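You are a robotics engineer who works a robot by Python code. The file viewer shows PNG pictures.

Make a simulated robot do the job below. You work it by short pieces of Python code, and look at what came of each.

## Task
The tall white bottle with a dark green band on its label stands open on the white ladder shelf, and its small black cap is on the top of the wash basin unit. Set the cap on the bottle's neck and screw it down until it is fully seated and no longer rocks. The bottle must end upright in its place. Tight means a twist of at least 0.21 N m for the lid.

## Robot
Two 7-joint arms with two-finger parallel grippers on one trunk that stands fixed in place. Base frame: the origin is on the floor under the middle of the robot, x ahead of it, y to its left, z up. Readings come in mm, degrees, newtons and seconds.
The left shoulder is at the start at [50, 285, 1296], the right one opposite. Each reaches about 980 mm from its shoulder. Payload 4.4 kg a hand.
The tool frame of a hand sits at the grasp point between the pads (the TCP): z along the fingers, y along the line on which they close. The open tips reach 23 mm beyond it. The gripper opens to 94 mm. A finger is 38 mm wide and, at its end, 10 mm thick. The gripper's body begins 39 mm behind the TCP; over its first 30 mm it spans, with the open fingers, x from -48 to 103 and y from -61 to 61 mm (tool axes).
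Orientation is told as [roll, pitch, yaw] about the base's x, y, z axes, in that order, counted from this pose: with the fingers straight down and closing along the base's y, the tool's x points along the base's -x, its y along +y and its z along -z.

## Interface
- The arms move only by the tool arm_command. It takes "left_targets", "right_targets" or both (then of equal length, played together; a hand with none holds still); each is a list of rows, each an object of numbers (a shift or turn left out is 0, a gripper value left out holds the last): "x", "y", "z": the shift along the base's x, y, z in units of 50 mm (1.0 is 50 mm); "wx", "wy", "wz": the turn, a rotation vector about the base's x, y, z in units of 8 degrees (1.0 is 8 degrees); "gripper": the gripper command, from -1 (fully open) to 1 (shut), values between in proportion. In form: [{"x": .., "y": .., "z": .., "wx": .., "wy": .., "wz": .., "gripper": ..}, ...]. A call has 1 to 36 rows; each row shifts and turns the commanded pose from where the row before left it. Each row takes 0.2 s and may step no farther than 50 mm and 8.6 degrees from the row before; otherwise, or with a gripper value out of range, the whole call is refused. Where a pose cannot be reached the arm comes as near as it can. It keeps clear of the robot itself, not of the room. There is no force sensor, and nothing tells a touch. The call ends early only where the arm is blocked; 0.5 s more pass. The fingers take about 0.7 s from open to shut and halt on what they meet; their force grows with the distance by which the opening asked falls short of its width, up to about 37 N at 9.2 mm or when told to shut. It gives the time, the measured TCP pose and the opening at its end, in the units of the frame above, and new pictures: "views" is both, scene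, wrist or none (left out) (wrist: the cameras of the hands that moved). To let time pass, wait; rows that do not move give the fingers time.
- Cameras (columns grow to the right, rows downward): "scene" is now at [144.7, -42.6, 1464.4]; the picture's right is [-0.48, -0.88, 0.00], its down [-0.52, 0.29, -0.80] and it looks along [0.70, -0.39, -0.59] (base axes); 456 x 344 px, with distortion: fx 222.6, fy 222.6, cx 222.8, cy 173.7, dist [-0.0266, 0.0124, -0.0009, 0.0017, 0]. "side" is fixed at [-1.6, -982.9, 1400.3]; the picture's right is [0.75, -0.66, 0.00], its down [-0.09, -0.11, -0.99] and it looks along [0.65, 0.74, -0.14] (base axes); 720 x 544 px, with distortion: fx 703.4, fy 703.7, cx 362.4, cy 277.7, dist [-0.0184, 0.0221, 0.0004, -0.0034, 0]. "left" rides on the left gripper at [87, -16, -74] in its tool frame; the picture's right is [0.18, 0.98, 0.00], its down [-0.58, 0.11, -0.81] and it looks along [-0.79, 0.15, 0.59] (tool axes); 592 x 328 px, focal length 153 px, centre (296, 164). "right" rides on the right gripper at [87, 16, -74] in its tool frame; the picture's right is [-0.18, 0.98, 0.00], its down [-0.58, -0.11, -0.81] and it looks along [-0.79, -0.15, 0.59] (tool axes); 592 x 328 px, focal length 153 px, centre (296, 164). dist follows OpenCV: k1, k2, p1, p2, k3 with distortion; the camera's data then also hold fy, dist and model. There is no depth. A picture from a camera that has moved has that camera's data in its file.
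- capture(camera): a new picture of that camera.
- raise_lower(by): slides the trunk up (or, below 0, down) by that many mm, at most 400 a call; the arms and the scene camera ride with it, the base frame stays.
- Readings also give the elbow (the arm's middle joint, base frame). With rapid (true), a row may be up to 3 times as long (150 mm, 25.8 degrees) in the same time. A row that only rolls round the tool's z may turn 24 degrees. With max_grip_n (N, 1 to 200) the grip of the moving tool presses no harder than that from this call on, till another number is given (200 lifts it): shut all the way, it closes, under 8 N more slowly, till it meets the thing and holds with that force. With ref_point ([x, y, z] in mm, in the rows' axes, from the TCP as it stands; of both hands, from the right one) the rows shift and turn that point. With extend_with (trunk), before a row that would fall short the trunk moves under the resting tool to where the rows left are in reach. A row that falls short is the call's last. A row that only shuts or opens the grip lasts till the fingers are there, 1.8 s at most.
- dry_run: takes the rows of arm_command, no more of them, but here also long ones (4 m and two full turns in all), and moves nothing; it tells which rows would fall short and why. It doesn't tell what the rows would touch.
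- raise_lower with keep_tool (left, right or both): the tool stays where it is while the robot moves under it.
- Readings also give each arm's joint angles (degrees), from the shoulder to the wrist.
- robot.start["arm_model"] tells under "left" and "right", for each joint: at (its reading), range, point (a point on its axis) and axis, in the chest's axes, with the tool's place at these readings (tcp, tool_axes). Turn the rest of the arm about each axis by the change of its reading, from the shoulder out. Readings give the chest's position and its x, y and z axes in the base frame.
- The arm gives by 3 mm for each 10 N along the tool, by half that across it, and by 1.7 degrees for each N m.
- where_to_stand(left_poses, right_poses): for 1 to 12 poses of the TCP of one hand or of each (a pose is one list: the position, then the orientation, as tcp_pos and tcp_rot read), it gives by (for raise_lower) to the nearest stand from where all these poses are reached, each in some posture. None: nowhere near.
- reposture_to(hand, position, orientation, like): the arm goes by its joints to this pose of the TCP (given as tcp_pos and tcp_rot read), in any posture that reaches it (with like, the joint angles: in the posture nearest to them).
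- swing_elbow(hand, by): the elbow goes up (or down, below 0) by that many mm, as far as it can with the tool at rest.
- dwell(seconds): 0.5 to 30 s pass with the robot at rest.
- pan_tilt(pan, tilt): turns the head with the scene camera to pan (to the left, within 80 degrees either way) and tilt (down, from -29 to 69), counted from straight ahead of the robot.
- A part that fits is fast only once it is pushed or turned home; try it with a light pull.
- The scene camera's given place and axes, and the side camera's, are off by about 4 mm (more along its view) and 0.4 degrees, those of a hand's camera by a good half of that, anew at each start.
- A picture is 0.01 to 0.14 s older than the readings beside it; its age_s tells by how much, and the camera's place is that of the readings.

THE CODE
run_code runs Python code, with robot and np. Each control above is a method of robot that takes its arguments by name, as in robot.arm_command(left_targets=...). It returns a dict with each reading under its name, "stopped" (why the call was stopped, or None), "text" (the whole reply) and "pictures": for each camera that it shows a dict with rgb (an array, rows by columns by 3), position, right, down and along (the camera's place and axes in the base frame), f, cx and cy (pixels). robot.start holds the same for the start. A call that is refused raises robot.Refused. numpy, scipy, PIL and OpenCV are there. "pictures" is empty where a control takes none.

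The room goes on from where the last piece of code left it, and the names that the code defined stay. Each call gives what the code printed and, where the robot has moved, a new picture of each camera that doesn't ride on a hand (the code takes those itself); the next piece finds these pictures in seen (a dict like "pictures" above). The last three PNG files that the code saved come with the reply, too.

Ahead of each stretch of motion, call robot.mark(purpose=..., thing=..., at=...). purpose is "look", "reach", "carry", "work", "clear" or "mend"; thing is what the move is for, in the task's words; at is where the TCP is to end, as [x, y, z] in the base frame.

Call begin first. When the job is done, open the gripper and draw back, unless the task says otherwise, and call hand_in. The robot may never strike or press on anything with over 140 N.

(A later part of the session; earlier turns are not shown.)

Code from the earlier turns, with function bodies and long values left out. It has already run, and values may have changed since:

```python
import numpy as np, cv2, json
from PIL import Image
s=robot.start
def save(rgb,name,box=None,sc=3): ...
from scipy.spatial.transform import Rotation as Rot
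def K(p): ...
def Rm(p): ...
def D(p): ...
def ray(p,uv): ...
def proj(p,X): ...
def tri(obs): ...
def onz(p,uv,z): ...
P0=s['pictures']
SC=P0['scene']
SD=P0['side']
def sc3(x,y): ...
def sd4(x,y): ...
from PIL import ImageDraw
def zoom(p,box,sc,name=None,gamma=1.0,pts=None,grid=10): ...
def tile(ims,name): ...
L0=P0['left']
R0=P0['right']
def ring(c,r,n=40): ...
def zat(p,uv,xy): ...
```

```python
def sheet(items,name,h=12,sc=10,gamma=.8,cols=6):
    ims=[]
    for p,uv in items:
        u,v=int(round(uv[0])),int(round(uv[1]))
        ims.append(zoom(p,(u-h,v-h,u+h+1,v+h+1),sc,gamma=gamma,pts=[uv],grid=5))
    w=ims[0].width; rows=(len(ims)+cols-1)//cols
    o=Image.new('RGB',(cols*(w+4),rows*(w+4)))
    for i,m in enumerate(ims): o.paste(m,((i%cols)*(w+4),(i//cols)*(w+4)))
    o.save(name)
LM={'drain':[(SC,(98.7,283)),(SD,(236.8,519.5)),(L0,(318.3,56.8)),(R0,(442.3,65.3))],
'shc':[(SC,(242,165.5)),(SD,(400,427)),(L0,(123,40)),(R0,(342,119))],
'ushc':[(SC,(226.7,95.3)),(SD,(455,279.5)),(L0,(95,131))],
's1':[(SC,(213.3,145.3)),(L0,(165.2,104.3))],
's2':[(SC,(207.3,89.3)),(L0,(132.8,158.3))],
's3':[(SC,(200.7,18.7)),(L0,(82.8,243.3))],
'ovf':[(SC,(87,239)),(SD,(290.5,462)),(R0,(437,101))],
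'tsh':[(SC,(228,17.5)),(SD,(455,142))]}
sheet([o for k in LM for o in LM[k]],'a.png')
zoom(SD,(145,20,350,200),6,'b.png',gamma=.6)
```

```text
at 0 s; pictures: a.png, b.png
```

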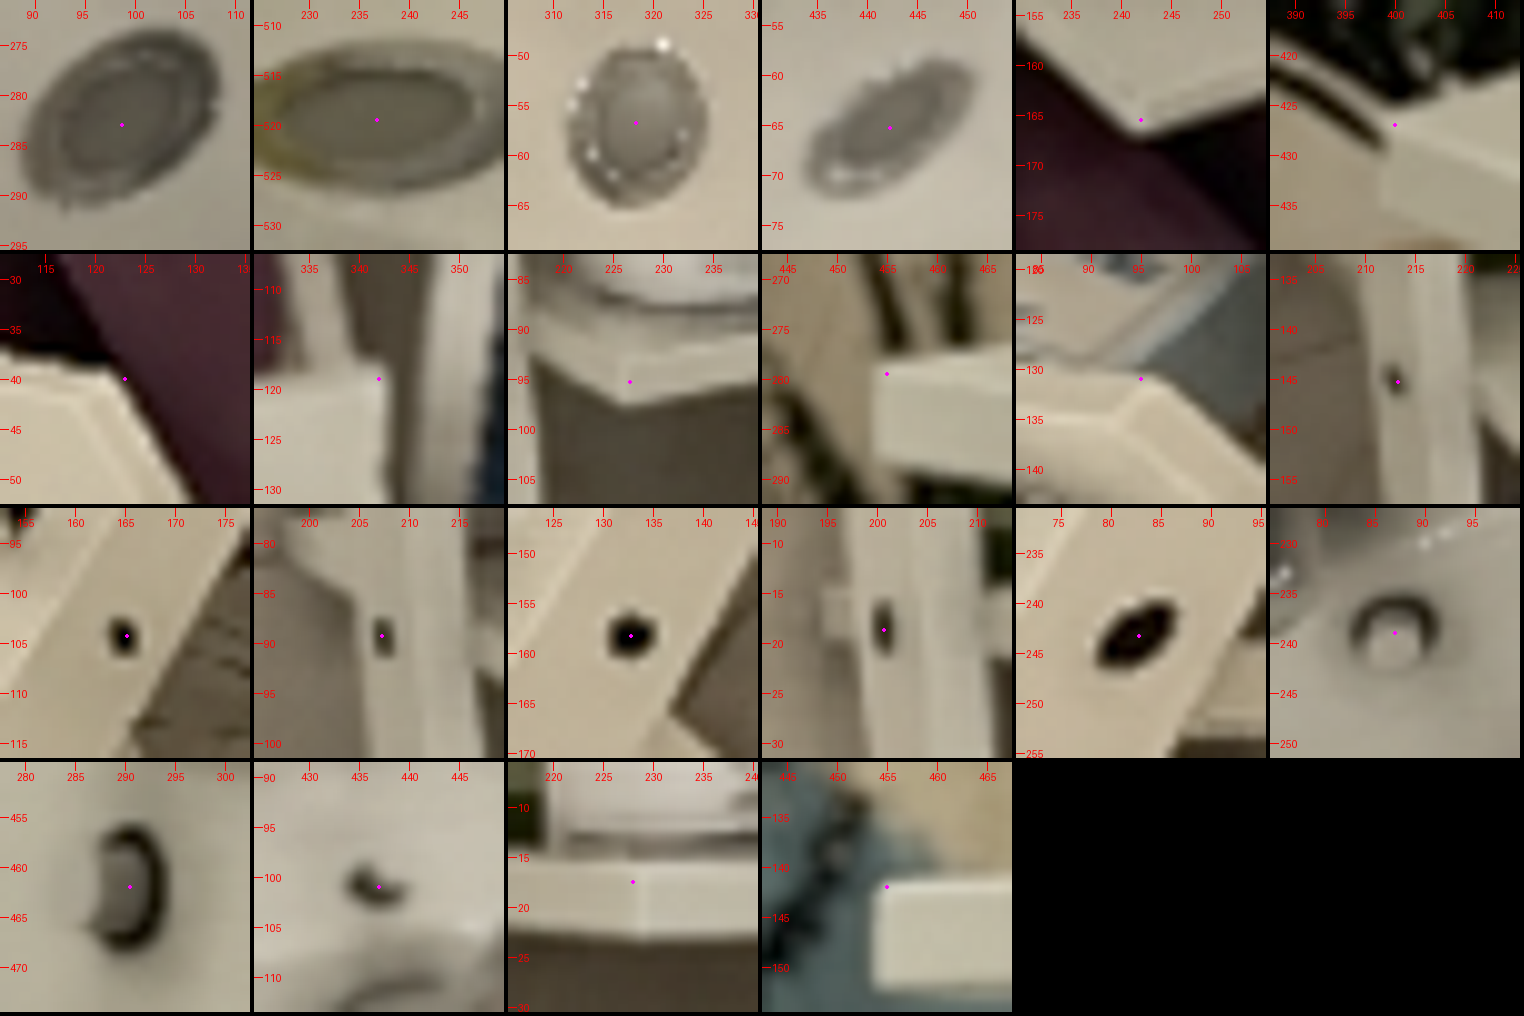

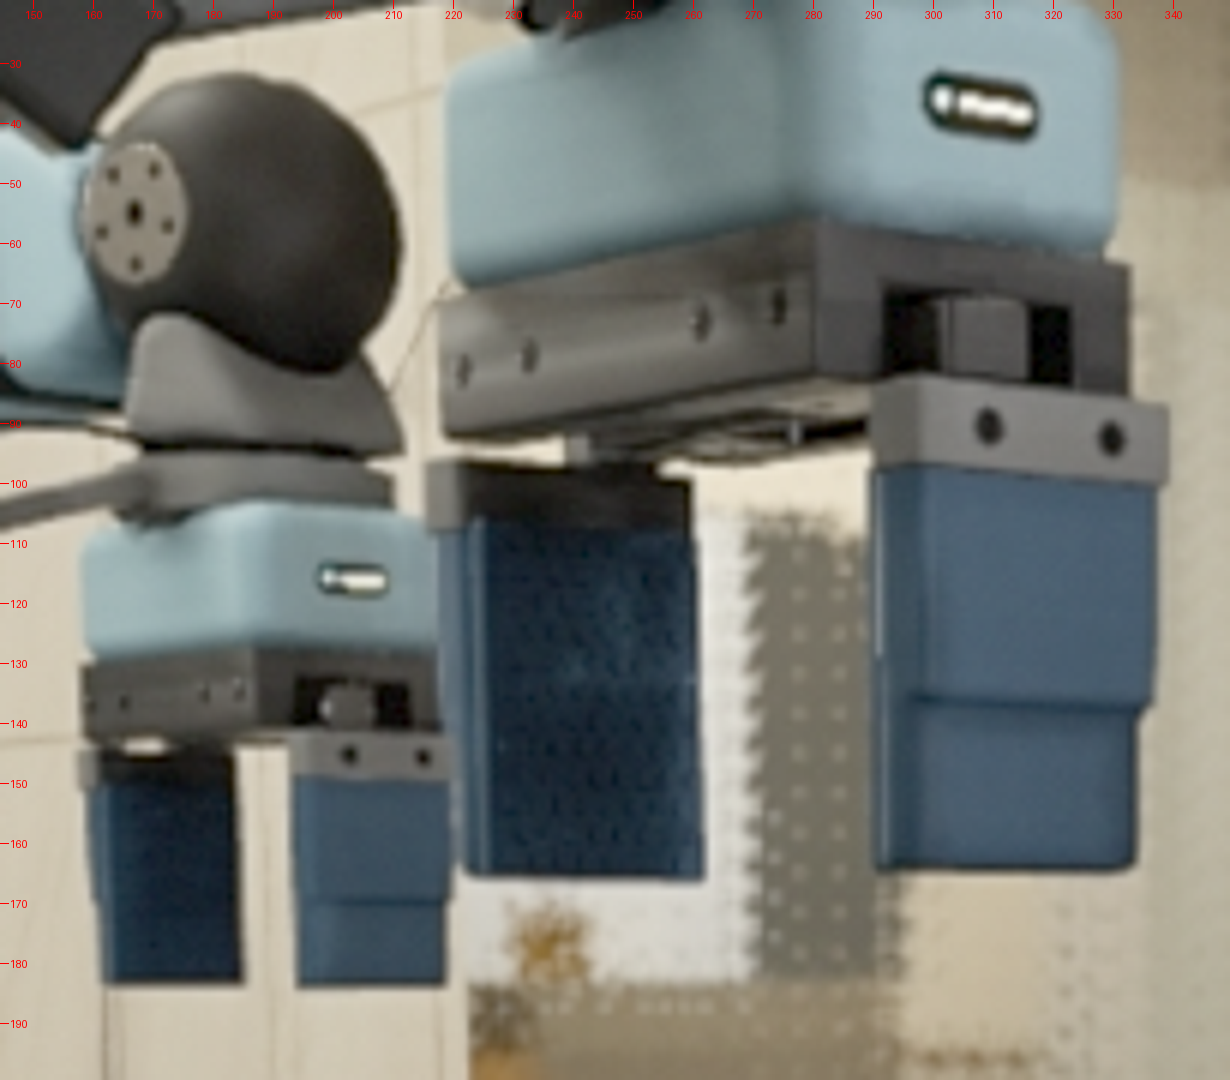

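```python
from scipy.optimize import least_squares
RD=np.diag([-1.,1,-1])
def toolR(rot): return Rot.from_euler('xyz',rot,degrees=True).as_matrix()@RD
def rotOf(R): return Rot.from_matrix(R@RD.T).as_euler('xyz',degrees=True)
def tpt(r,hand,v): return np.array(r[hand+'_tcp_pos'])+toolR(r[hand+'_tcp_rot'])@np.array(v,float)
for k,p in P0.items(): p['name']=k
LM={'drain':[(SC,(98.7,282.3)),(SD,(236.8,519.2)),(L0,(318.3,57.2)),(R0,(442.1,65.3))],
'shc':[(SC,(242,167.3)),(SD,(398.7,434.5)),(L0,(122.5,38.8)),(R0,(342.5,117.7))],
'ushc':[(SC,(226.4,97.7)),(SD,(453.6,288.5)),(L0,(96,130.3))],
's1':[(SC,(212.9,145.4)),(L0,(164.9,104.4))],
's2':[(SC,(207.4,89.4)),(L0,(132.8,158.3))],
's3':[(SC,(200.6,18.7)),(L0,(82.6,243.3))],
'tsh':[(SC,(228.7,23.2)),(SD,(453.6,152))],
'bR':[(SC,(241.5,251)),(R0,(353.3,45))],
'bL':[(SD,(59,430)),(L0,(464.5,32.8))],
'cap':[(SC,(194.6,228.6)),(SD,(317.7,523.5)),(L0,(226,32)),(R0,(375.8,80.6))],
'neck':[(SC,(292.3,89.6)),(SD,(573.8,309.7)),(R0,(283,179.7))],
'gcap':[(SC,(308.3,93)),(SD,(612.5,333)),(R0,(265,173.5))]}
CP=[(SD,tpt(s,'right',(-19,47,23)),(262,166.3)),(SD,tpt(s,'right',(19,-47,23)),(290.3,164.5)),(SD,tpt(s,'right',(-19,-57,23)),(334,164.3)),
(SD,tpt(s,'left',(-19,47,23)),(185,183.3)),(SD,tpt(s,'left',(19,-47,23)),(194,184)),(SD,tpt(s,'left',(-19,-57,23)),(218.7,184))]
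for p,X,uv in CP: print(proj(p,X).round(1),uv)
CN=['scene','side','left','right']
def corr(p,c):
    q=dict(p);R=Rm(p)
    q['position']=np.array(p['position'])+R.T@c[:3]
    R2=Rot.from_rotvec(np.radians(c[3:6])).as_matrix()@R
    q['right'],q['down'],q['along']=R2
    return q
SIG={'scene':[3,3,5,.35,.35,.35],'side':[3,3,5,.35,.35,.35],'left':[1.7,1.7,2.5,.22,.22,.22],'right':[1.7,1.7,2.5,.22,.22,.22]}
def bundle(LM,CP,verbose=True):
    ks=list(LM); x0=np.r_[np.zeros(24),np.concatenate([tri(LM[k])[0] for k in ks])]
    def f(x):
        C={n:x[6*i:6*i+6] for i,n in enumerate(CN)}
        r=[C[n]/np.array(SIG[n]) for n in CN]
        for j,k in enumerate(ks):
            for p,uv in LM[k]: r.append((proj(corr(p,C[p['name']]),x[24+3*j:27+3*j])[0]-uv)/(.8 if p['name']=='side' else .5))
        for p,X,uv in CP: r.append((proj(corr(p,C[p['name']]),X)[0]-uv)/1.0)
        return np.concatenate(r)
    o=least_squares(f,x0,loss='soft_l1',f_scale=2);x=o.x
    C={n:x[6*i:6*i+6] for i,n in enumerate(CN)};X={k:x[24+3*j:27+3*j] for j,k in enumerate(ks)}
    if verbose:
        for n in C: print(n,C[n].round(2))
        for k in ks: print(k,X[k].round(1),[tuple((proj(corr(p,C[p['name']]),X[k])[0]-uv).round(1).tolist()) for p,uv in LM[k]])
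        print([tuple((proj(corr(p,C[p['name']]),Xc)[0]-uv).round(1).tolist()) for p,Xc,uv in CP])
    return C,X
CAL,XX=bundle(LM,CP)
```

```text
[[261.6 168.2]] (262, 166.3)
[[287.3 166.5]] (290.3, 164.5)
[[333.5 166.9]] (334, 164.3)
[[185.4 185. ]] (185, 183.3)
[[192.1 185.6]] (194, 184)
[[218.8 185.5]] (218.7, 184)
scene [ 2.14  1.63  7.36  0.21 -0.7   0.02]
side [-1.67  1.75 -5.13  0.07 -0.11  0.02]
left [-0.2   0.52 -0.37 -0.01  0.    0.02]
right [ 1.35  0.23 -0.13  0.03 -0.28 -0.05]
drain [654.2 121.5 751.7] [(0.2, -0.1), (0.1, -0.2), (0.5, 0.1), (-0.2, -0.3)]
shc [ 600.4 -369.6 1072.3] [(-0.6, -0.2), (-0.7, 0.5), (-0.4, 0.5), (-0.4, -0.4)]
ushc [ 700.6 -371.7 1252.7] [(0.0, 0.1), (0.2, -0.4), (0.1, -0.2)]
s1 [ 753.5 -352.  1076.3] [(0.1, -0.1), (0.0, -0.0)]
s2 [ 780.7 -350.5 1258.9] [(-0.0, 0.0), (-0.0, 0.0)]
s3 [ 810.5 -351.  1437.9] [(0.0, -0.0), (0.0, -0.0)]
tsh [ 695.7 -371.3 1431.9] [(0.0, -0.0), (-0.0, 0.0)]
bR [ 471.1 -300.7  858.1] [(0.2, 0.2), (0.1, 0.2)]
bL [469.5 538.9 858.9] [(-0.2, -0.1), (-0.1, 0.0)]
cap [ 599.6 -202.4  886.3] [(0.3, -0.0), (0.5, 0.4), (0.0, -0.2), (1.3, 0.5)]
neck [ 656.3 -581.2 1259. ] [(-0.0, -0.0), (0.2, -0.4), (0.1, -0.5)]
gcap [ 638.5 -636.7 1244.8] [(0.1, 0.3), (-0.1, 0.2), (-0.0, 0.6)]
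[(0.8, -0.1), (-1.6, -0.1), (0.4, 0.5), (0.8, 0.0), (-1.4, -0.1), (0.6, -0.2)]
at 0 s; pictures: none, as the robot has not moved
```

```python
AM=s['arm_model']
def fk(hand,q,chest=(0,0,1295.3),pts=False):
    m=AM[hand];R=np.eye(3);t=np.zeros(3);P=[]
    for i in range(7):
        a=np.array(m['axis'][i]);a=a/np.linalg.norm(a);p=np.array(m['point'][i])
        P.append(R@p+t+chest)
        Ri=Rot.from_rotvec(a*np.radians(q[i]-m['at'][i])).as_matrix()
        t=t+R@(p-Ri@p);R=R@Ri
    pos=R@np.array(m['tcp'])+t+chest;Rt=R@np.array(m['tool_axes']).T
    return (pos,Rt,P) if pts else (pos,Rt)
def ik(hand,pos,R,q0,chest=(0,0,1295.3),w=.02):
    rg=np.array(AM[hand]['range'])
    def f(q):
        p,Rt=fk(hand,q,chest);return np.r_[p-pos,np.degrees(Rot.from_matrix(Rt@R.T).as_rotvec())*3,w*(q-q0)]
    o=least_squares(f,np.clip(q0,rg[:,0]+1,rg[:,1]-1),bounds=(rg[:,0],rg[:,1]));return o.x,np.linalg.norm(o.fun[:6])
def Rh(psi,pitch=0,camtop=True):
    z=np.array([np.cos(np.radians(pitch))*np.cos(np.radians(psi)),np.cos(np.radians(pitch))*np.sin(np.radians(psi)),-np.sin(np.radians(pitch))])
    y=np.array([-np.sin(np.radians(psi)),np.cos(np.radians(psi)),0])*(-1 if camtop else 1)
    return np.c_[np.cross(y,z),y,z]
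def Rv(yaw): return toolR([0,0,yaw])
def mkrows(poses,grips=None):
    rows=[]
    for i in range(1,len(poses)):
        d=(np.array(poses[i][0])-np.array(poses[i-1][0]))/50
        w=np.degrees(Rot.from_matrix(poses[i][1]@poses[i-1][1].T).as_rotvec())/8
        r=dict(x=float(d[0]),y=float(d[1]),z=float(d[2]),wx=float(w[0]),wy=float(w[1]),wz=float(w[2]))
        if grips is not None and grips[i-1] is not None: r['gripper']=float(grips[i-1])
        rows.append(r)
    return rows
def cur(r,h): return (np.array(r[h+'_tcp_pos'],float),toolR(r[h+'_tcp_rot']))
def lerp(a,b,n):
    w=Rot.from_matrix(b[1]@a[1].T).as_rotvec()
    return [(np.array(a[0])+(np.array(b[0])-np.array(a[0]))*t,Rot.from_rotvec(w*t).as_matrix()@a[1]) for t in np.arange(1,n+1)/n]
def track(hand,poses,q0,chest=(0,0,1295.3),every=3):
    q=np.array(q0,float)
    for i,(p,R) in enumerate(poses):
        q,e=ik(hand,p,R,q,chest)
        if i%every==0 or i==len(poses)-1: print(i,np.round(p),q.round(),round(e,1),'elb',fk(hand,q,chest,True)[2][3].round())
    return q
for top in (True,False):
    print('camtop',top,rotOf(Rh(-8,0,top)))
    a=cur(s,'right');b=(np.array([540,-565,1265.]),Rh(-8,0,top));c=(np.array([651,-580,1257.]),Rh(-8,0,top));d=(np.array([540,-230,925.]),Rh(-8,0,top))
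    ps=lerp(a,b,24)+lerp(b,c,3)+lerp(c,b,3)+lerp(b,d,9)
    track('right',ps,s['right_joint angles'],every=4)
    print(robot.dry_run(right_targets=mkrows([a,b,c,b,d]))['text'])
```

```text
solution.py:74: UserWarning: Gimbal lock detected. Setting third angle to zero since it is not possible to uniquely determine all angles.
camtop True [-172.   90.    0.]
0 [ 348. -486. 1425.] [  16.  113.   17.  118.  -58.  109. -153.] 0.0 elb [  22. -669. 1465.]
4 [ 381. -500. 1397.] [  -0.  110.   30.  122.  -80.  115. -172.] 0.0 elb [  68. -676. 1449.]
8 [ 415. -513. 1370.] [   5.  147.   -2.  132.  -95.   73. -172.] 38.7 elb [  41. -514. 1648.]
12 [ 448. -527. 1342.] [  -1.  147.   -9.  137. -129.   68. -172.] 37.9 elb [  77. -516. 1645.]
16 [ 482. -541. 1314.] [  -7.  147.  -18.  136. -164.   65. -172.] 32.5 elb [ 114. -519. 1639.]
20 [ 515. -555. 1286.] [ -20.  147.  -13.  131. -164.   74. -172.] 89.1 elb [ 187. -517. 1618.]
24 [ 577. -570. 1262.] [ -31.  147.   -8.  120. -164.   75. -172.] 148.5 elb [ 246. -516. 1587.]
28 [ 577. -570. 1262.] [ -31.  147.   -8.  120. -164.   75. -172.] 148.5 elb [ 246. -516. 1587.]
32 [ 540. -453. 1152.] [ -48.  147.    5.  130. -164.   95. -172.] 134.7 elb [ 325. -512. 1518.]
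36 [ 540. -304. 1001.] [ -66.  147.   22.  129. -164.   90. -172.] 161.8 elb [ 383. -507. 1423.]
38 [ 540. -230.  925.] [ -66.  147.   24.  128. -164.   73. -172.] 209.5 elb [ 383. -507. 1424.]
right hand would fall short: row 1, 2, 3, 4 (row 1: joint 6, 7 at its end (1 is at the shoulder); short by 215.0 mm and 137.0 degrees; another posture of the arm reaches the last pose; with extend_with the robot looks for a place from which the rows are in reach)
camtop False [ -8. -90.   0.]
0 [ 348. -486. 1425.] [  20.  110.   15.  118.  -57.  107. -147.] 0.0 elb [  18. -678. 1441.]
4 [ 381. -500. 1397.] [  26.  100.   11.  122.  -73.  101. -145.] 0.0 elb [  35. -698. 1370.]
8 [ 415. -513. 1370.] [  25.   79.   18.  126.  -96.  106. -146.] 0.0 elb [  99. -698. 1236.]
12 [ 448. -527. 1342.] [  17.   67.   26.  129. -114.   98. -153.] 0.0 elb [ 113. -674. 1149.]
16 [ 482. -541. 1314.] [  11.   56.   29.  130. -129.   84. -159.] 0.0 elb [ 109. -639. 1077.]
20 [ 515. -555. 1286.] [   7.   46.   28.  128. -142.   65. -164.] 0.0 elb [ 102. -593. 1014.]
24 [ 577. -570. 1262.] [  11.   39.   22.  119. -150.   48. -169.] 0.0 elb [ 130. -554.  982.]
28 [ 577. -570. 1262.] [  11.   38.   22.  119. -150.   48. -169.] 0.0 elb [ 132. -551.  980.]
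32 [ 540. -453. 1152.] [  -0.   20.   16.  129. -164.   42. -172.] 6.6 elb [  66. -433.  902.]
36 [ 540. -304. 1001.] [ -10.   14.    0.  120. -164.   21. -172.] 57.1 elb [  -1. -386.  890.]
38 [ 540. -230.  925.] [ -11.   11.   -8.  111. -164.    9. -172.] 78.3 elb [  -7. -359.  885.]
right hand would fall short: row 4 (row 4: joint 5, 7 at its end (1 is at the shoulder); short by 336.0 mm and 1.0 degrees; another posture of the arm reaches the last pose; with extend_with the robot looks for a place from which the rows are in reach)
at 0 s; pictures: scene, side
```

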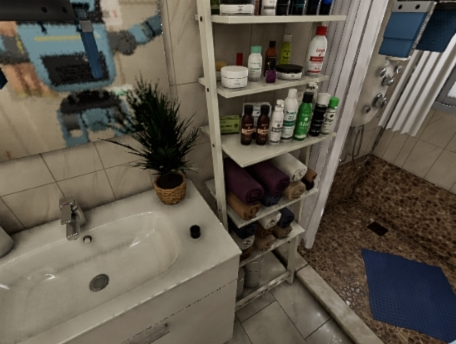

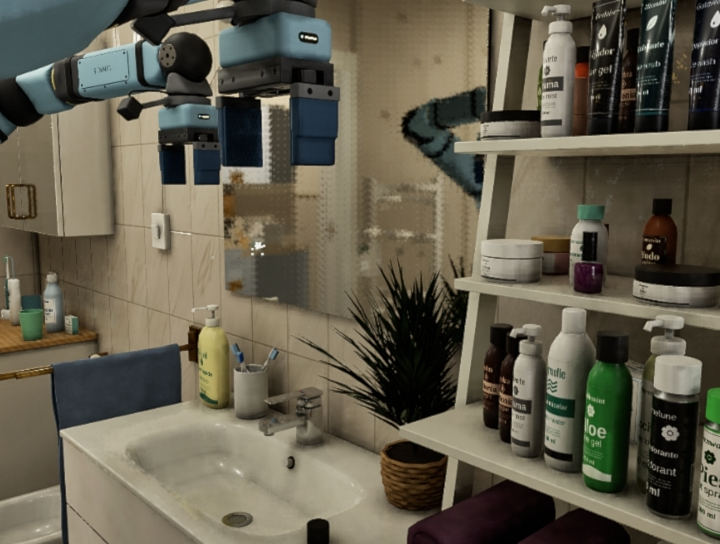

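```python
import warnings; warnings.filterwarnings('ignore')
def rz(a): return Rot.from_euler('z',a,degrees=True).as_matrix()
def swing_roll(a,b,roll,n,ease=False):
    # from a to b, with an extra roll about the tool z
    Rb=b[1]@rz(-roll); w=Rot.from_matrix(Rb@a[1].T).as_rotvec()
    ts=np.arange(1,n+1)/n
    return [(a[0]+(np.array(b[0])-a[0])*t,Rot.from_rotvec(w*t).as_matrix()@a[1]@rz(roll*t)) for t in ts]
a=cur(s,'right');b=(np.array([540,-565,1265.]),Rh(-8,0,True));c=(np.array([651,-580,1257.]),Rh(-8,0,True))
for roll in (180,-180):
    print(roll); q=track('right',swing_roll(a,b,roll,24)+lerp(b,c,3),s['right_joint angles'],every=6)
    if abs(q[6])<100: qc=q;ROLL=roll
for psi in (20,40,60):
    print('psi',psi)
    d=(np.array([535,-235,1040.]),Rh(psi,0,True));e=(np.array([535,-235,925.]),Rh(psi,0,True))
    track('right',lerp(c,b,3)+lerp(b,d,12)+lerp(d,e,3),qc,every=4)
    ps=[a]+swing_roll(a,b,ROLL,4)+[c,b,d,e]
    print(robot.dry_run(right_targets=mkrows(ps))['text'])
```

```text
180
0 [ 348. -486. 1425.] [  21.  111.   14.  118.  -57.  106. -140.] 0.0 elb [  14. -675. 1447.]
6 [ 398. -506. 1383.] [ 37. 105.  -6. 124. -77.  87. -95.] 0.0 elb [   2. -691. 1392.]
12 [ 448. -527. 1342.] [ 48. 108. -30. 129. -98.  58. -43.] 0.0 elb [ -30. -686. 1391.]
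18 [ 498. -548. 1300.] [  59.  104.  -54.  129. -140.   39.   26.] 0.0 elb [ -18. -696. 1349.]
24 [ 577. -570. 1262.] [ 150.   99. -147.  119. -164.   31.   69.] 20.2 elb [  38. -702. 1241.]
26 [ 651. -580. 1257.] [  18.   61.   -2.  107. -164.   34.   45.] 0.0 elb [ 132. -651. 1106.]
-180
0 [ 348. -486. 1425.] [  19.  109.   16.  118.  -57.  108. -154.] 0.0 elb [  22. -680. 1436.]
6 [ 398. -506. 1383.] [ -66.   94.  107.  127.  -85.  108. -172.] 64.5 elb [  92. -703. 1320.]
12 [ 448. -527. 1342.] [  15.  147.  -30.  131. -147.    5. -172.] 27.0 elb [ -23. -522. 1635.]
18 [ 498. -548. 1300.] [  -2.  147.  -20.  130. -164.   32. -172.] 73.9 elb [  80. -520. 1643.]
24 [ 577. -570. 1262.] [ -31.  147.   -8.  120. -164.   75. -172.] 148.5 elb [ 246. -516. 1587.]
26 [ 651. -580. 1257.] [ -36.  147.   -4.  109. -164.   64. -172.] 148.8 elb [ 272. -515. 1568.]
psi 20
0 [ 614. -575. 1260.] [   9.   62.    6.  113. -163.   36.   46.] 0.0 elb [  99. -656. 1104.]
4 [ 539. -510. 1228.] [  -7.   54.   17.  128. -164.   37.   42.] 0.0 elb [  40. -630. 1055.]
8 [ 538. -400. 1152.] [  -4.   35.    6.  131. -164.   35.   23.] 0.0 elb [  48. -530.  954.]
12 [ 536. -290. 1078.] [  -5.   23.   -5.  128. -164.   28.    8.] 0.0 elb [  35. -447.  908.]
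16 [ 535. -235.  963.] [  -9.   20.  -13.  116. -164.   12.    1.] 0.0 elb [  10. -422.  900.]
17 [ 535. -235.  925.] [  -9.   20.  -14.  111. -164.    6.    1.] 0.0 elb [   5. -422.  900.]
every row is in reach
psi 40
0 [ 614. -575. 1260.] [   9.   62.    6.  113. -163.   36.   46.] 0.0 elb [  99. -656. 1104.]
4 [ 539. -510. 1228.] [  -9.   57.   18.  127. -161.   33.   42.] 0.0 elb [  32. -641. 1072.]
8 [ 538. -400. 1152.] [  -7.   53.    2.  128. -163.   22.   38.] 0.0 elb [  40. -623. 1045.]
12 [ 536. -290. 1078.] [   1.   51.  -19.  124. -164.   11.   32.] 0.0 elb [  76. -608. 1027.]
16 [ 535. -235.  963.] [   5.   46.  -34.  112. -164.   -3.   24.] 0.0 elb [  92. -579.  998.]
17 [ 535. -235.  925.] [   4.   44.  -35.  107. -164.   -7.   22.] 0.0 elb [  89. -569.  988.]
every row is in reach
psi 60
0 [ 614. -575. 1260.] [   9.   62.    6.  113. -163.   36.   46.] 0.0 elb [  99. -656. 1104.]
4 [ 539. -510. 1228.] [ -12.   60.   20.  126. -157.   29.   41.] 0.0 elb [  25. -650. 1089.]
8 [ 538. -400. 1152.] [  -8.   64.   -0.  125. -154.    9.   38.] 0.0 elb [  43. -663. 1112.]
12 [ 536. -290. 1078.] [  21.   67.  -43.  118. -160.   -9.   41.] 0.0 elb [ 125. -667. 1136.]
16 [ 535. -235.  963.] [  32.   59.  -65.  105. -164.  -23.   37.] 0.0 elb [ 180. -634. 1100.]
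17 [ 535. -235.  925.] [  30.   56.  -66.  100. -164.  -26.   34.] 0.0 elb [ 181. -623. 1082.]
every row is in reach
at 0 s; pictures: scene, side
```

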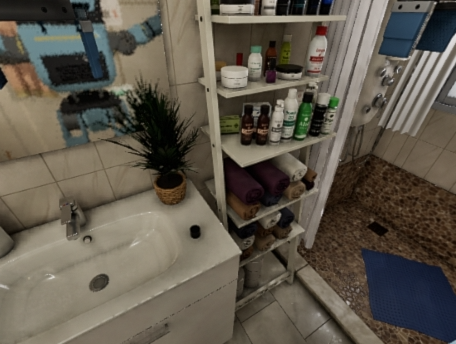

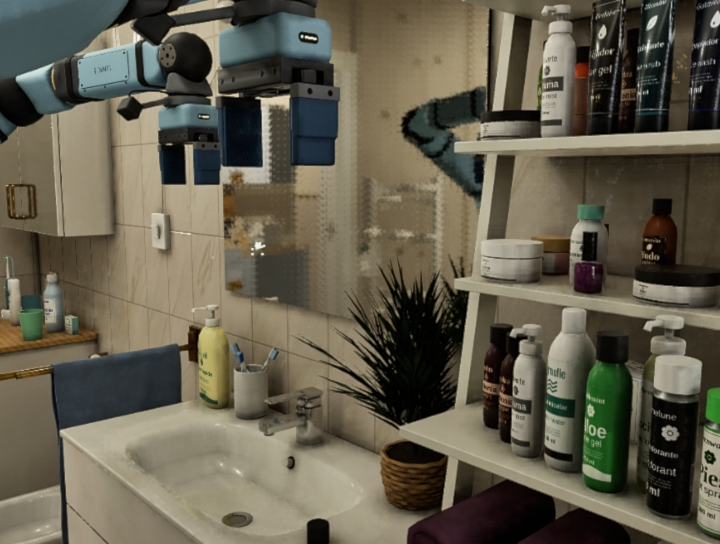

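```python
SCc,SDc,L0c,R0c=[corr(p,CAL[p['name']]) for p in (SC,SD,L0,R0)]
print('bowl edge',[onz(SCc,uv,858.5) for uv in [(181,240),(178,260),(172,218)]],'pot',onz(SCc,(170,204),858.5))
print('leaf tips',tri([(SCc,(197,172)),(L0c,(188,58))]),tri([(SCc,(101,139)),(SDc,(297,337)),(L0c,(272,152))]))
b=(np.array([545,-565.5,1268.]),Rh(-8,0,True));c=(np.array([651,-580.5,1256.]),Rh(-8,0,True))
q0=np.array(s['right_joint angles'])
for seed in ([5,45,10,125,25,-45,-135],[0,60,10,125,10,-35,-135],[0,75,10,125,0,-25,-135]):
    q1,e=ik('right',*b,np.array(seed,float));print(q1.round(),e)
    for t in np.linspace(0,1,7):
        p,R,P=fk('right',q0+(q1-q0)*t,pts=True);print('   ',p.round(),R[:,2].round(2),R[:,0].round(2),'elb',P[3].round(),'wr',P[5].round())
d=(np.array([540,-235,1040.]),Rh(15,0,True));e=(np.array([540,-235,918.]),Rh(15,0,True))
q1,_=ik('right',*b,np.array([0,55,10,125,15,-35,-135.]))
track('right',lerp(b,c,3)+lerp(c,b,3)+lerp(b,d,12)+lerp(d,e,3),q1,every=2)
print('left')
aL=cur(s,'left')
for yaw in (200,230):
    ps=[(aL[0]+(np.array([600,-202,950.])-aL[0])*t,Rv(yaw*t)) for t in np.linspace(0,1,16)[1:]]
    ps+=lerp(ps[-1],(np.array([600,-202,891.]),Rv(yaw)),2); ps+=lerp(ps[-1],(np.array([540,-235,1040.]),Rv(yaw)),4)
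    track('left',ps,s['left_joint angles'],every=4)
```

```text
bowl edge [array([ 600.5, -151.8,  858.5]), array([ 537.4, -118.1,  858.5]), array([ 704.6, -157.7,  858.5])] pot [ 776.  -174.5  858.5]
leaf tips (array([ 596.6, -223.4, 1107.7]), [array([-0.1,  0.1]), array([-0.2,  0. ])]) (array([ 739.8,  -19. , 1169.8]), [array([0. , 7.7]), array([ 18.8, -28.1]), array([  3.4, -13.6])])
[  -3.   54.   23.  124.   24.  -41. -146.] 0.004429276660552076
    [ 339. -482. 1432.] [ 0. -0. -1.] [-1.  0. -0.] elb [  16. -673. 1453.] wr [ 339. -482. 1594.]
    [ 385. -414. 1412.] [ 0.15  0.55 -0.82] [-0.98 -0.01 -0.19] elb [  44. -694. 1391.] wr [ 360. -503. 1545.]
    [ 420. -374. 1436.] [ 0.27  0.9  -0.35] [-0.95  0.2  -0.22] elb [  64. -704. 1324.] wr [ 377. -520. 1492.]
    [ 459. -390. 1467.] [0.44 0.88 0.18] [-0.89  0.45  0.01] elb [  75. -703. 1254.] wr [ 387. -532. 1438.]
    [ 503. -452. 1460.] [0.68 0.55 0.49] [-0.73  0.53  0.43] elb [  77. -690. 1185.] wr [ 393. -540. 1381.]
    [ 538. -523. 1390.] [0.9  0.13 0.41] [-0.42  0.36  0.83] elb [  70. -666. 1118.] wr [ 392. -544. 1324.]
    [ 545. -565. 1268.] [ 0.99 -0.14  0.  ] [-0. -0.  1.] elb [  56. -631. 1057.] wr [ 385. -543. 1268.]
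[  -8.   61.   23.  124.   20.  -38. -135.] 0.004831949625268379
    [ 339. -482. 1432.] [ 0. -0. -1.] [-1.  0. -0.] elb [  16. -673. 1453.] wr [ 339. -482. 1594.]
    [ 386. -415. 1408.] [ 0.15  0.52 -0.84] [-0.99  0.02 -0.16] elb [  43. -692. 1399.] wr [ 363. -500. 1544.]
    [ 424. -374. 1425.] [ 0.27  0.87 -0.41] [-0.96  0.22 -0.16] elb [  62. -703. 1339.] wr [ 381. -515. 1492.]
    [ 465. -382. 1450.] [0.45 0.89 0.08] [-0.89  0.44  0.08] elb [  71. -704. 1277.] wr [ 392. -527. 1437.]
    [ 509. -437. 1444.] [0.69 0.6  0.39] [-0.72  0.51  0.47] elb [  70. -697. 1214.] wr [ 396. -535. 1380.]
    [ 542. -510. 1382.] [0.91 0.19 0.36] [-0.4   0.35  0.85] elb [  60. -681. 1153.] wr [ 394. -541. 1324.]
    [ 545. -565. 1268.] [ 0.99 -0.14  0.  ] [-0.  0.  1.] elb [  40. -656. 1097.] wr [ 385. -543. 1268.]
[ -12.   65.   24.  124.   16.  -37. -128.] 0.0058742878774918125
    [ 339. -482. 1432.] [ 0. -0. -1.] [-1.  0. -0.] elb [  16. -673. 1453.] wr [ 339. -482. 1594.]
    [ 387. -416. 1406.] [ 0.14  0.5  -0.85] [-0.99  0.04 -0.14] elb [  43. -691. 1403.] wr [ 364. -498. 1544.]
    [ 427. -374. 1418.] [ 0.27  0.85 -0.45] [-0.96  0.24 -0.12] elb [  61. -702. 1348.] wr [ 383. -511. 1491.]
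    [ 468. -378. 1439.] [0.45 0.89 0.02] [-0.89  0.45  0.12] elb [  69. -705. 1291.] wr [ 395. -523. 1436.]
    [ 512. -429. 1433.] [0.7  0.63 0.33] [-0.7   0.51  0.51] elb [  67. -700. 1232.] wr [ 399. -532. 1380.]
    [ 545. -503. 1376.] [0.92 0.22 0.32] [-0.38  0.34  0.86] elb [  54. -688. 1176.] wr [ 396. -539. 1323.]
    [ 545. -565. 1268.] [ 0.99 -0.14  0.  ] [-0.  0.  1.] elb [  33. -669. 1124.] wr [ 385. -543. 1268.]
0 [ 580. -570. 1264.] [   1.   60.   15.  118.   19.  -38. -138.] 0.0 elb [  74. -651. 1090.]
2 [ 651. -580. 1256.] [  18.   57.    0.  107.   19.  -35. -141.] 0.0 elb [ 137. -639. 1086.]
4 [ 580. -570. 1264.] [   2.   58.   15.  118.   21.  -38. -140.] 0.0 elb [  78. -645. 1080.]
6 [ 545. -538. 1249.] [  -4.   54.   20.  126.   20.  -40. -142.] 0.0 elb [  50. -631. 1056.]
8 [ 544. -483. 1211.] [  -4.   49.   13.  129.   14.  -39. -142.] 0.0 elb [  53. -605. 1023.]
10 [ 543. -428. 1173.] [  -3.   43.    6.  130.    8.  -37. -143.] 0.0 elb [  54. -574.  990.]
12 [ 542. -373. 1135.] [  -3.   37.   -1.  130.    3.  -35. -145.] 0.0 elb [  54. -539.  961.]
14 [ 541. -318. 1097.] [  -3.   32.   -7.  129.   -2.  -31. -147.] 0.0 elb [  51. -503.  936.]
16 [ 540. -263. 1059.] [  -3.   26.  -13.  126.   -7.  -28. -150.] 0.0 elb [  48. -466.  916.]
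18 [ 540. -235.  999.] [  -6.   21.  -16.  120.  -11.  -19. -151.] 0.0 elb [  27. -433.  902.]
20 [ 540. -235.  918.] [  -9.   16.  -14.  110.  -15.   -7. -152.] 0.0 elb [   3. -398.  893.]
left
0 [ 518.  -16. 1382.] [ 127.   13. -101.   90.  -54.   89.  -94.] 0.0 elb [ 384.  361. 1539.]
4 [ 541.  -69. 1258.] [ 124.    3. -115.   88.  -53.   73.  -42.] 0.0 elb [ 402.  291. 1526.]
8 [ 565. -122. 1135.] [ 119.  -10. -128.   79.  -47.   60.    7.] 0.0 elb [ 414.  197. 1486.]
12 [ 588. -175. 1012.] [ 108.  -23. -140.   63.  -40.   54.   55.] 0.0 elb [ 418.  109. 1398.]
16 [ 600. -202.  891.] [  84.  -23. -129.   45.  -67.   61.   84.] 0.0 elb [ 427.  107. 1241.]
20 [ 540. -235. 1040.] [ 101.  -21. -121.   63.  -63.   65.   95.] 0.0 elb [ 430.  116. 1360.]
0 [ 518.  -16. 1382.] [ 127.   13. -101.   90.  -54.   89.  -92.] 0.0 elb [ 383.  361. 1540.]
4 [ 541.  -69. 1258.] [ 126.    3. -116.   88.  -51.   72.  -33.] 0.0 elb [ 396.  286. 1534.]
8 [ 565. -122. 1135.] [ 122.  -12. -131.   79.  -42.   58.   22.] 0.0 elb [ 404.  184. 1499.]
12 [ 588. -175. 1012.] [ 108.  -23. -140.   63.  -40.   54.   81.] 0.0 elb [ 418.  109. 1398.]
16 [ 600. -202.  891.] [  84.  -23. -129.   45.  -67.   61.  114.] 0.0 elb [ 427.  107. 1241.]
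20 [ 540. -235. 1040.] [ 101.  -21. -121.   63.  -63.   65.  125.] 0.0 elb [ 430.  116. 1360.]
at 0 s; pictures: none, as the robot has not moved
```

```python
X=[[596.6,-223.4,1107.7]]
tile([zoom(SD,(285,240,485,520),4,gamma=.7,pts=proj(SDc,X),grid=20),zoom(SC,(90,65,215,215),7,gamma=.7,pts=proj(SCc,X),grid=20)],'a.png')
tile([zoom(L0,(160,40,290,170),6,gamma=.7,pts=proj(L0c,X),grid=20),zoom(R0,(340,90,450,180),7,gamma=.7,pts=proj(R0c,X),grid=20)],'b.png')
```

```text
at 0 s; pictures: a.png, b.png
```

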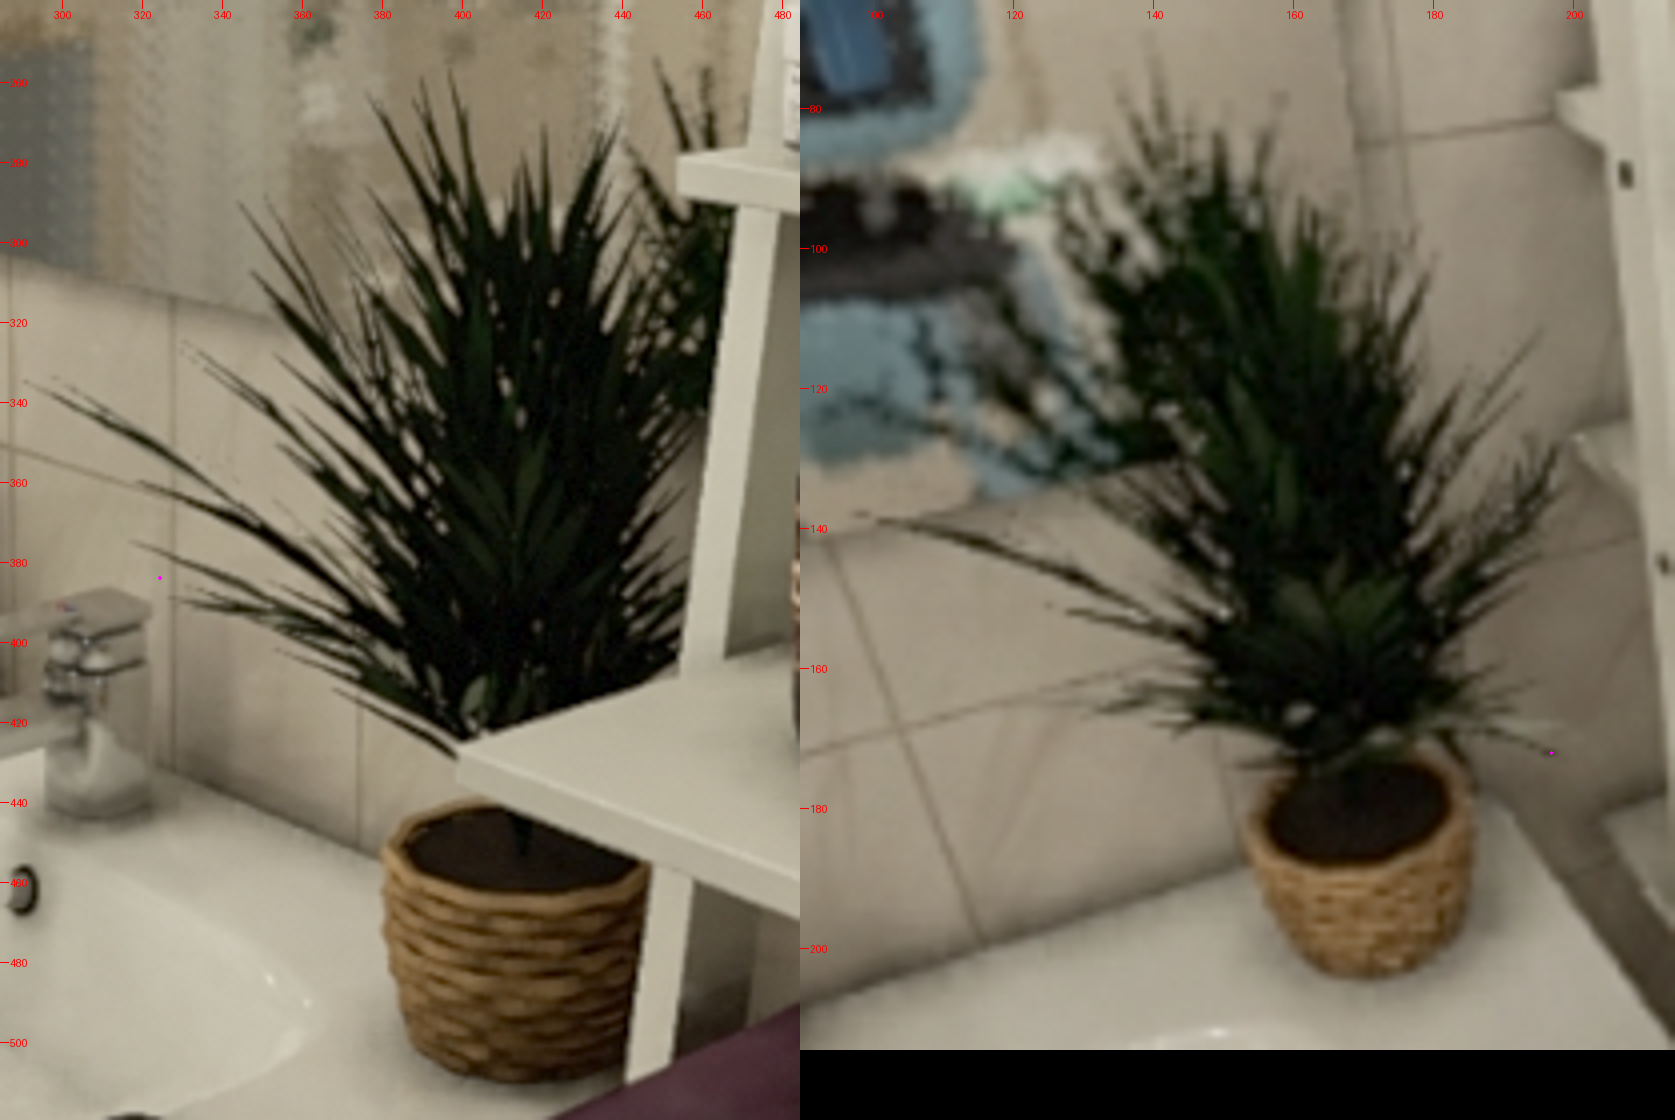

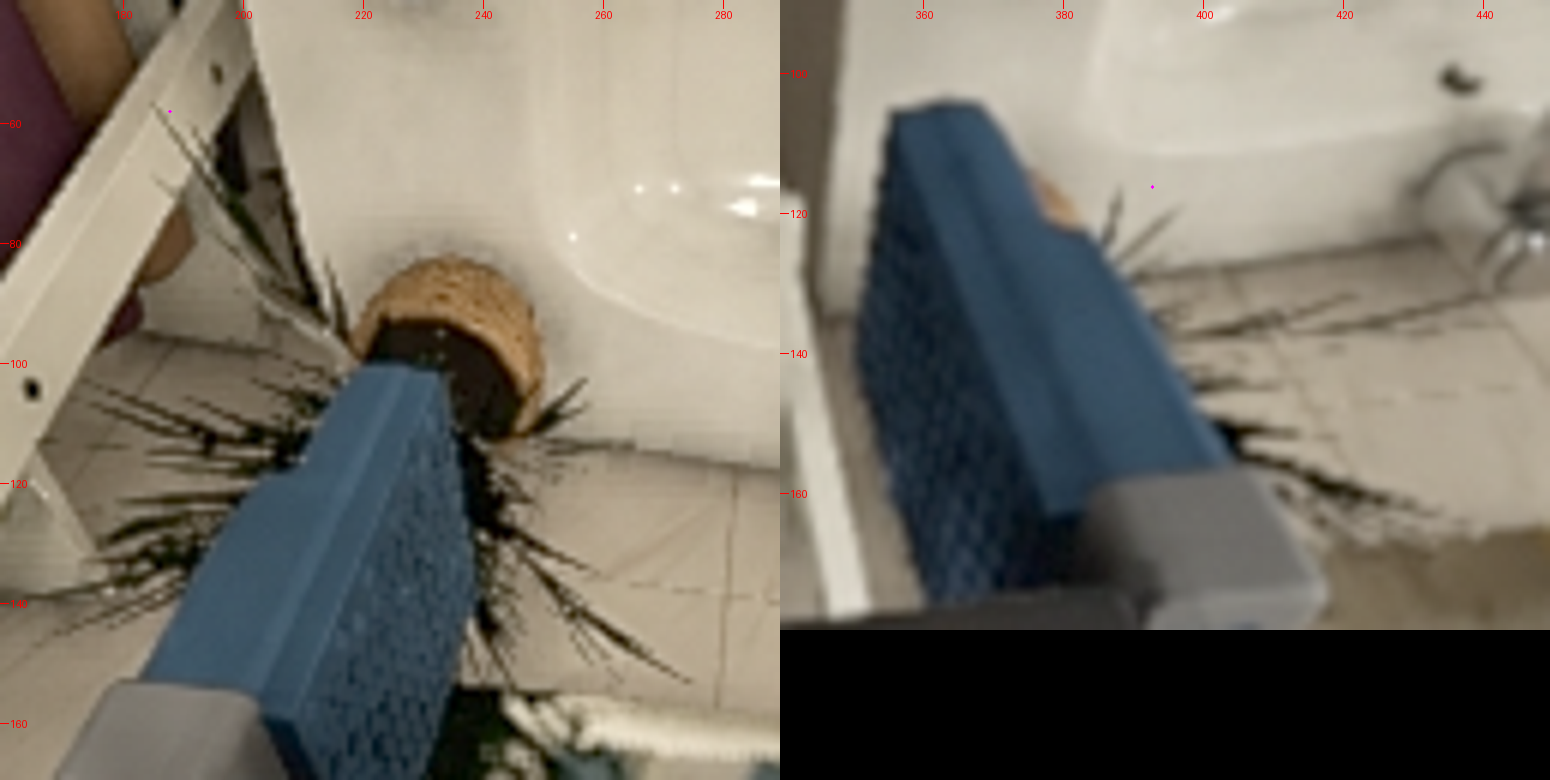

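```python
tl=[(185,57),(185,69),(173,104),(175,106),(184,115),(214,82),(257,102),(274,153),(265,113),(257,134)]
ts=[(197,172),(199,168),(199,128),(195,113),(97,138),(125,151),(130,166),(151,174),(192,162),(187,181)]
td=[(291,335),(319,360),(318,375),(327,389),(330,325),(344,290),(353,402),(368,412)]
for u in tl:
    for v in td:
        X,r=tri([(L0c,u),(SDc,v)])
        if np.abs(r[1]).max()<3: print('L',u,'SD',v,X,'scene',proj(SCc,X).round(),'R',proj(R0c,X).round())
for u in tl:
    for v in ts:
        X,r=tri([(L0c,u),(SCc,v)])
        if np.abs(r[1]).max()<1.3: print('L',u,'SC',v,X,'side',proj(SDc,X).round(),'R',proj(R0c,X).round())
```

```text
L (185, 57) SD (291, 335) [ 563.8 -189.5 1178.3] scene [[187. 159.]] R [[421. 121.]]
L (185, 57) SD (318, 375) [ 588.4 -220.1 1122.2] scene [[197. 170.]] R [[397. 117.]]
L (185, 57) SD (327, 389) [ 596.7 -230.6 1102.8] scene [[199. 173.]] R [[390. 116.]]
L (185, 69) SD (319, 360) [ 598.5 -214.2 1143.4] scene [[192. 161.]] R [[400. 124.]]
L (185, 69) SD (353, 402) [ 630.9 -250.  1082.5] scene [[201. 170.]] R [[378. 121.]]
L (185, 69) SD (368, 412) [ 644.  -262.8 1065.2] scene [[203. 172.]] R [[372. 122.]]
L (184, 115) SD (344, 290) [ 649.6 -201.5 1233.1] scene [[177. 122.]] R [[411. 158.]]
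L (214, 82) SD (319, 360) [ 628.2 -171.3 1127.4] scene [[173. 165.]] R [[410. 126.]]
L (214, 82) SD (353, 402) [ 668.3 -201.2 1059.5] scene [[181. 175.]] R [[388. 123.]]
L (214, 82) SD (368, 412) [ 684.1 -212.4 1040. ] scene [[183. 176.]] R [[382. 124.]]
L (257, 102) SD (291, 335) [ 648.5  -72.1 1146. ] scene [[131. 166.]] R [[445. 130.]]
L (257, 102) SD (318, 375) [ 695.5  -83.2 1073.1] scene [[138. 178.]] R [[422. 127.]]
L (257, 102) SD (327, 389) [ 712.1  -87.1 1046.8] scene [[140. 182.]] R [[415. 126.]]
L (265, 113) SD (319, 360) [ 717.4  -57.7 1089.7] scene [[126. 172.]] R [[429. 134.]]
L (265, 113) SD (353, 402) [ 784.3  -67.2 1001.8] scene [[132. 182.]] R [[408. 131.]]
L (265, 113) SD (368, 412) [810.1 -72.3 975.2] scene [[134. 183.]] R [[402. 132.]]
L (185, 57) SC (197, 172) [ 593.3 -224.2 1111.5] side [[323. 382.]] R [[393. 116.]]
L (185, 57) SC (199, 168) [ 590.  -224.6 1122. ] side [[321. 375.]] R [[395. 117.]]
L (185, 57) SC (192, 162) [ 572.8 -202.  1159.4] side [[302. 349.]] R [[411. 120.]]
L (185, 69) SC (199, 168) [ 627.1 -243.5 1096.1] side [[350. 391.]] R [[382. 123.]]
L (185, 69) SC (192, 162) [ 604.2 -216.9 1139.4] side [[326. 361.]] R [[398. 125.]]
L (214, 82) SC (187, 181) [ 699.2 -225.7 1003.7] side [[378. 437.]] R [[374. 121.]]
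L (257, 102) SC (125, 151) [ 606.   -64.2 1212.5] side [[266. 297.]] R [[473. 135.]]
L (257, 102) SC (130, 166) [ 647.8  -70.8 1148. ] side [[291. 333.]] R [[446. 131.]]
L (274, 153) SC (97, 138) [ 811.   -15.8 1164.1] side [[346. 307.]] R [[439. 164.]]
L (257, 134) SC (125, 151) [ 778.5  -76.  1121.2] side [[354. 338.]] R [[420. 152.]]
at 0 s; pictures: none, as the robot has not moved
```

```python
A=lambda *v: np.array(v,float)
a=cur(s,'right');b=(A(545,-565.5,1266),Rh(-8));c=(A(651,-580.5,1256),Rh(-8))
b2=(A(540,-575,1266),Rh(-8))
H=A(450,-130,1112)
for psi in (5,20):
    h=(H,Rh(psi)); hv=Rh(psi)[:,2]
    h2=(H-hv*55+A(0,0,5),Rh(psi))
    capA=(A(545,-235,935),Rv(-90));cap=(A(600,-202,891),Rv(-90))
    over=(H+A(0,0,40),Rv(40))
    seq=swing_roll(a,b,180,4)+[c,b2,h,h2]+lerp(h2,capA,2)+[cap,capA]+lerp(capA,over,2)
    print(psi,robot.dry_run(right_targets=mkrows([a]+seq))['text'])
    fine=swing_roll(a,b,180,24)
    for i in range(3,len(seq)-1): fine+=lerp(seq[i],seq[i+1],6)
    track('right',fine,s['right_joint angles'],every=6) if psi==5 else None
aL=cur(s,'left')
for psi in (-50,-75,-100):
  for top in (False,):
    R=Rh(psi,0,top);g=(A(450,-130,1010),R);pre=(g[0]-R[:,2]*70,R)
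    print('L',psi,top,np.degrees(Rot.from_matrix(R@aL[1].T).magnitude()).round(),robot.dry_run(left_targets=mkrows([aL,pre,g]))['text'])
    track('left',lerp(aL,pre,20)+[g],s['left_joint angles'],every=5)
```

```text
5 right hand would fall short: row 7, 8, 9 (row 7: the arm would meet the robot's body; short by 246.0 mm and 6.0 degrees; another posture of the arm reaches the last pose; with extend_with the robot looks for a place from which the rows are in reach)
0 [ 348. -486. 1425.] [  20.  111.   14.  118.  -57.  106. -140.] 0.0 elb [  14. -675. 1447.]
6 [ 400. -507. 1384.] [ 36. 105.  -5. 124. -77.  87. -95.] 0.0 elb [   4. -691. 1393.]
12 [ 451. -527. 1342.] [ 47. 108. -29. 128. -98.  58. -43.] 0.0 elb [ -27. -687. 1390.]
18 [ 502. -548. 1301.] [  58.  104.  -53.  129. -140.   39.   26.] 0.0 elb [ -14. -697. 1349.]
24 [ 563. -568. 1264.] [ 152.  102. -147.  121. -164.   32.   65.] 15.8 elb [  27. -697. 1217.]
30 [ 632. -580. 1258.] [  13.   62.    2.  110. -164.   34.   46.] 0.0 elb [ 114. -656. 1108.]
36 [ 525. -501. 1240.] [  -5.   50.   18.  131. -164.   44.   38.] 0.0 elb [  47. -612. 1031.]
42 [ 441. -131. 1113.] [ -23.  -23.  -14.  138. -164.   28.  -40.] 23.8 elb [ -83. -117.  934.]
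48 [ 408. -143. 1102.] [ -28.  -23.  -13.  144. -164.   39.  -45.] 16.4 elb [-110. -117.  945.]
54 [ 483. -193. 1011.] [   7.   21.  -18.  130. -153.   87.  -27.] 0.0 elb [ 119. -428.  906.]
60 [ 554. -230.  928.] [  28.   25.  -33.  102. -142.  111.  -52.] 0.0 elb [ 247. -453.  964.]
66 [ 591. -208.  898.] [  31.   21.  -36.   93. -145.  106.  -54.] 0.0 elb [ 269. -426.  966.]
72 [ 537. -226.  953.] [  29.   27.  -35.  107. -139.  113.  -59.] 0.0 elb [ 250. -466.  973.]
78 [ 490. -174. 1062.] [  48.   33.  -51.  118. -117.  115. -100.] 0.0 elb [ 325. -502. 1063.]
83 [ 450. -130. 1152.] [  65.   31.  -59.  123. -100.  115. -137.] 0.0 elb [ 387. -489. 1148.]
20 right hand would fall short: row 7, 8, 9 (row 7: the arm would meet the robot's body; short by 99.0 mm and 6.0 degrees; another posture of the arm reaches the last pose; with extend_with the robot looks for a place from which the rows are in reach)
L -50 False 100.0 left hand would fall short: row 1, 2 (row 1: joint 5 at its end (1 is at the shoulder); short by 134.0 mm and 32.0 degrees; another posture of the arm reaches the last pose; with extend_with the robot looks for a place from which the rows are in reach)
0 [ 506.   -7. 1392.] [ 126.   16.  -98.   94.  -59.   88. -106.] 0.0 elb [ 381.  383. 1536.]
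5 [ 480.  -25. 1292.] [ 123.   19. -102.  115.  -87.   64.  -95.] 0.0 elb [ 389.  406. 1513.]
10 [ 453.  -43. 1191.] [ 112.   18. -109.  128. -136.   60.  -72.] 0.0 elb [ 429.  396. 1440.]
15 [ 426.  -62. 1090.] [ 132.  -23. -141.  128. -164.   72.  -14.] 35.8 elb [ 345.  109. 1538.]
20 [ 450. -130. 1010.] [ 112.  -23. -139.  113. -164.   79.  -34.] 85.2 elb [ 410.  109. 1423.]
L -75 False 112.0 every row is in reach
0 [ 508.   -6. 1392.] [ 126.   17.  -97.   94.  -58.   88. -107.] 0.0 elb [ 382.  386. 1533.]
5 [ 488.  -21. 1292.] [ 119.   23. -100.  114.  -85.   60. -104.] 0.0 elb [ 395.  430. 1486.]
10 [ 468.  -36. 1191.] [ 103.   27. -104.  126. -133.   45.  -92.] 0.0 elb [ 424.  458. 1379.]
15 [ 448.  -50. 1090.] [  55.   31.  -81.  125. -164.   34. -124.] 0.0 elb [ 355.  487. 1088.]
20 [ 450. -130. 1010.] [  40.   21.  -77.  106. -164.    6. -153.] 0.0 elb [309. 414. 990.]
L -100 False 126.0 every row is in reach
0 [ 509.   -6. 1392.] [ 125.   17.  -97.   94.  -58.   87. -109.] 0.0 elb [ 384.  388. 1529.]
5 [ 497.  -20. 1292.] [ 115.   25.  -97.  112.  -81.   58. -115.] 0.0 elb [ 403.  446. 1458.]
10 [ 484.  -35. 1191.] [  99.   31. -101.  121. -112.   31. -121.] 0.0 elb [ 416.  484. 1348.]
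15 [ 472.  -49. 1090.] [  83.   32. -106.  114. -133.   -1. -138.] 0.0 elb [ 414.  488. 1244.]
20 [ 450. -130. 1010.] [  72.   18. -110.   97. -145.  -26. -149.] 0.0 elb [ 434.  396. 1165.]
at 0 s; pictures: scene, side
```

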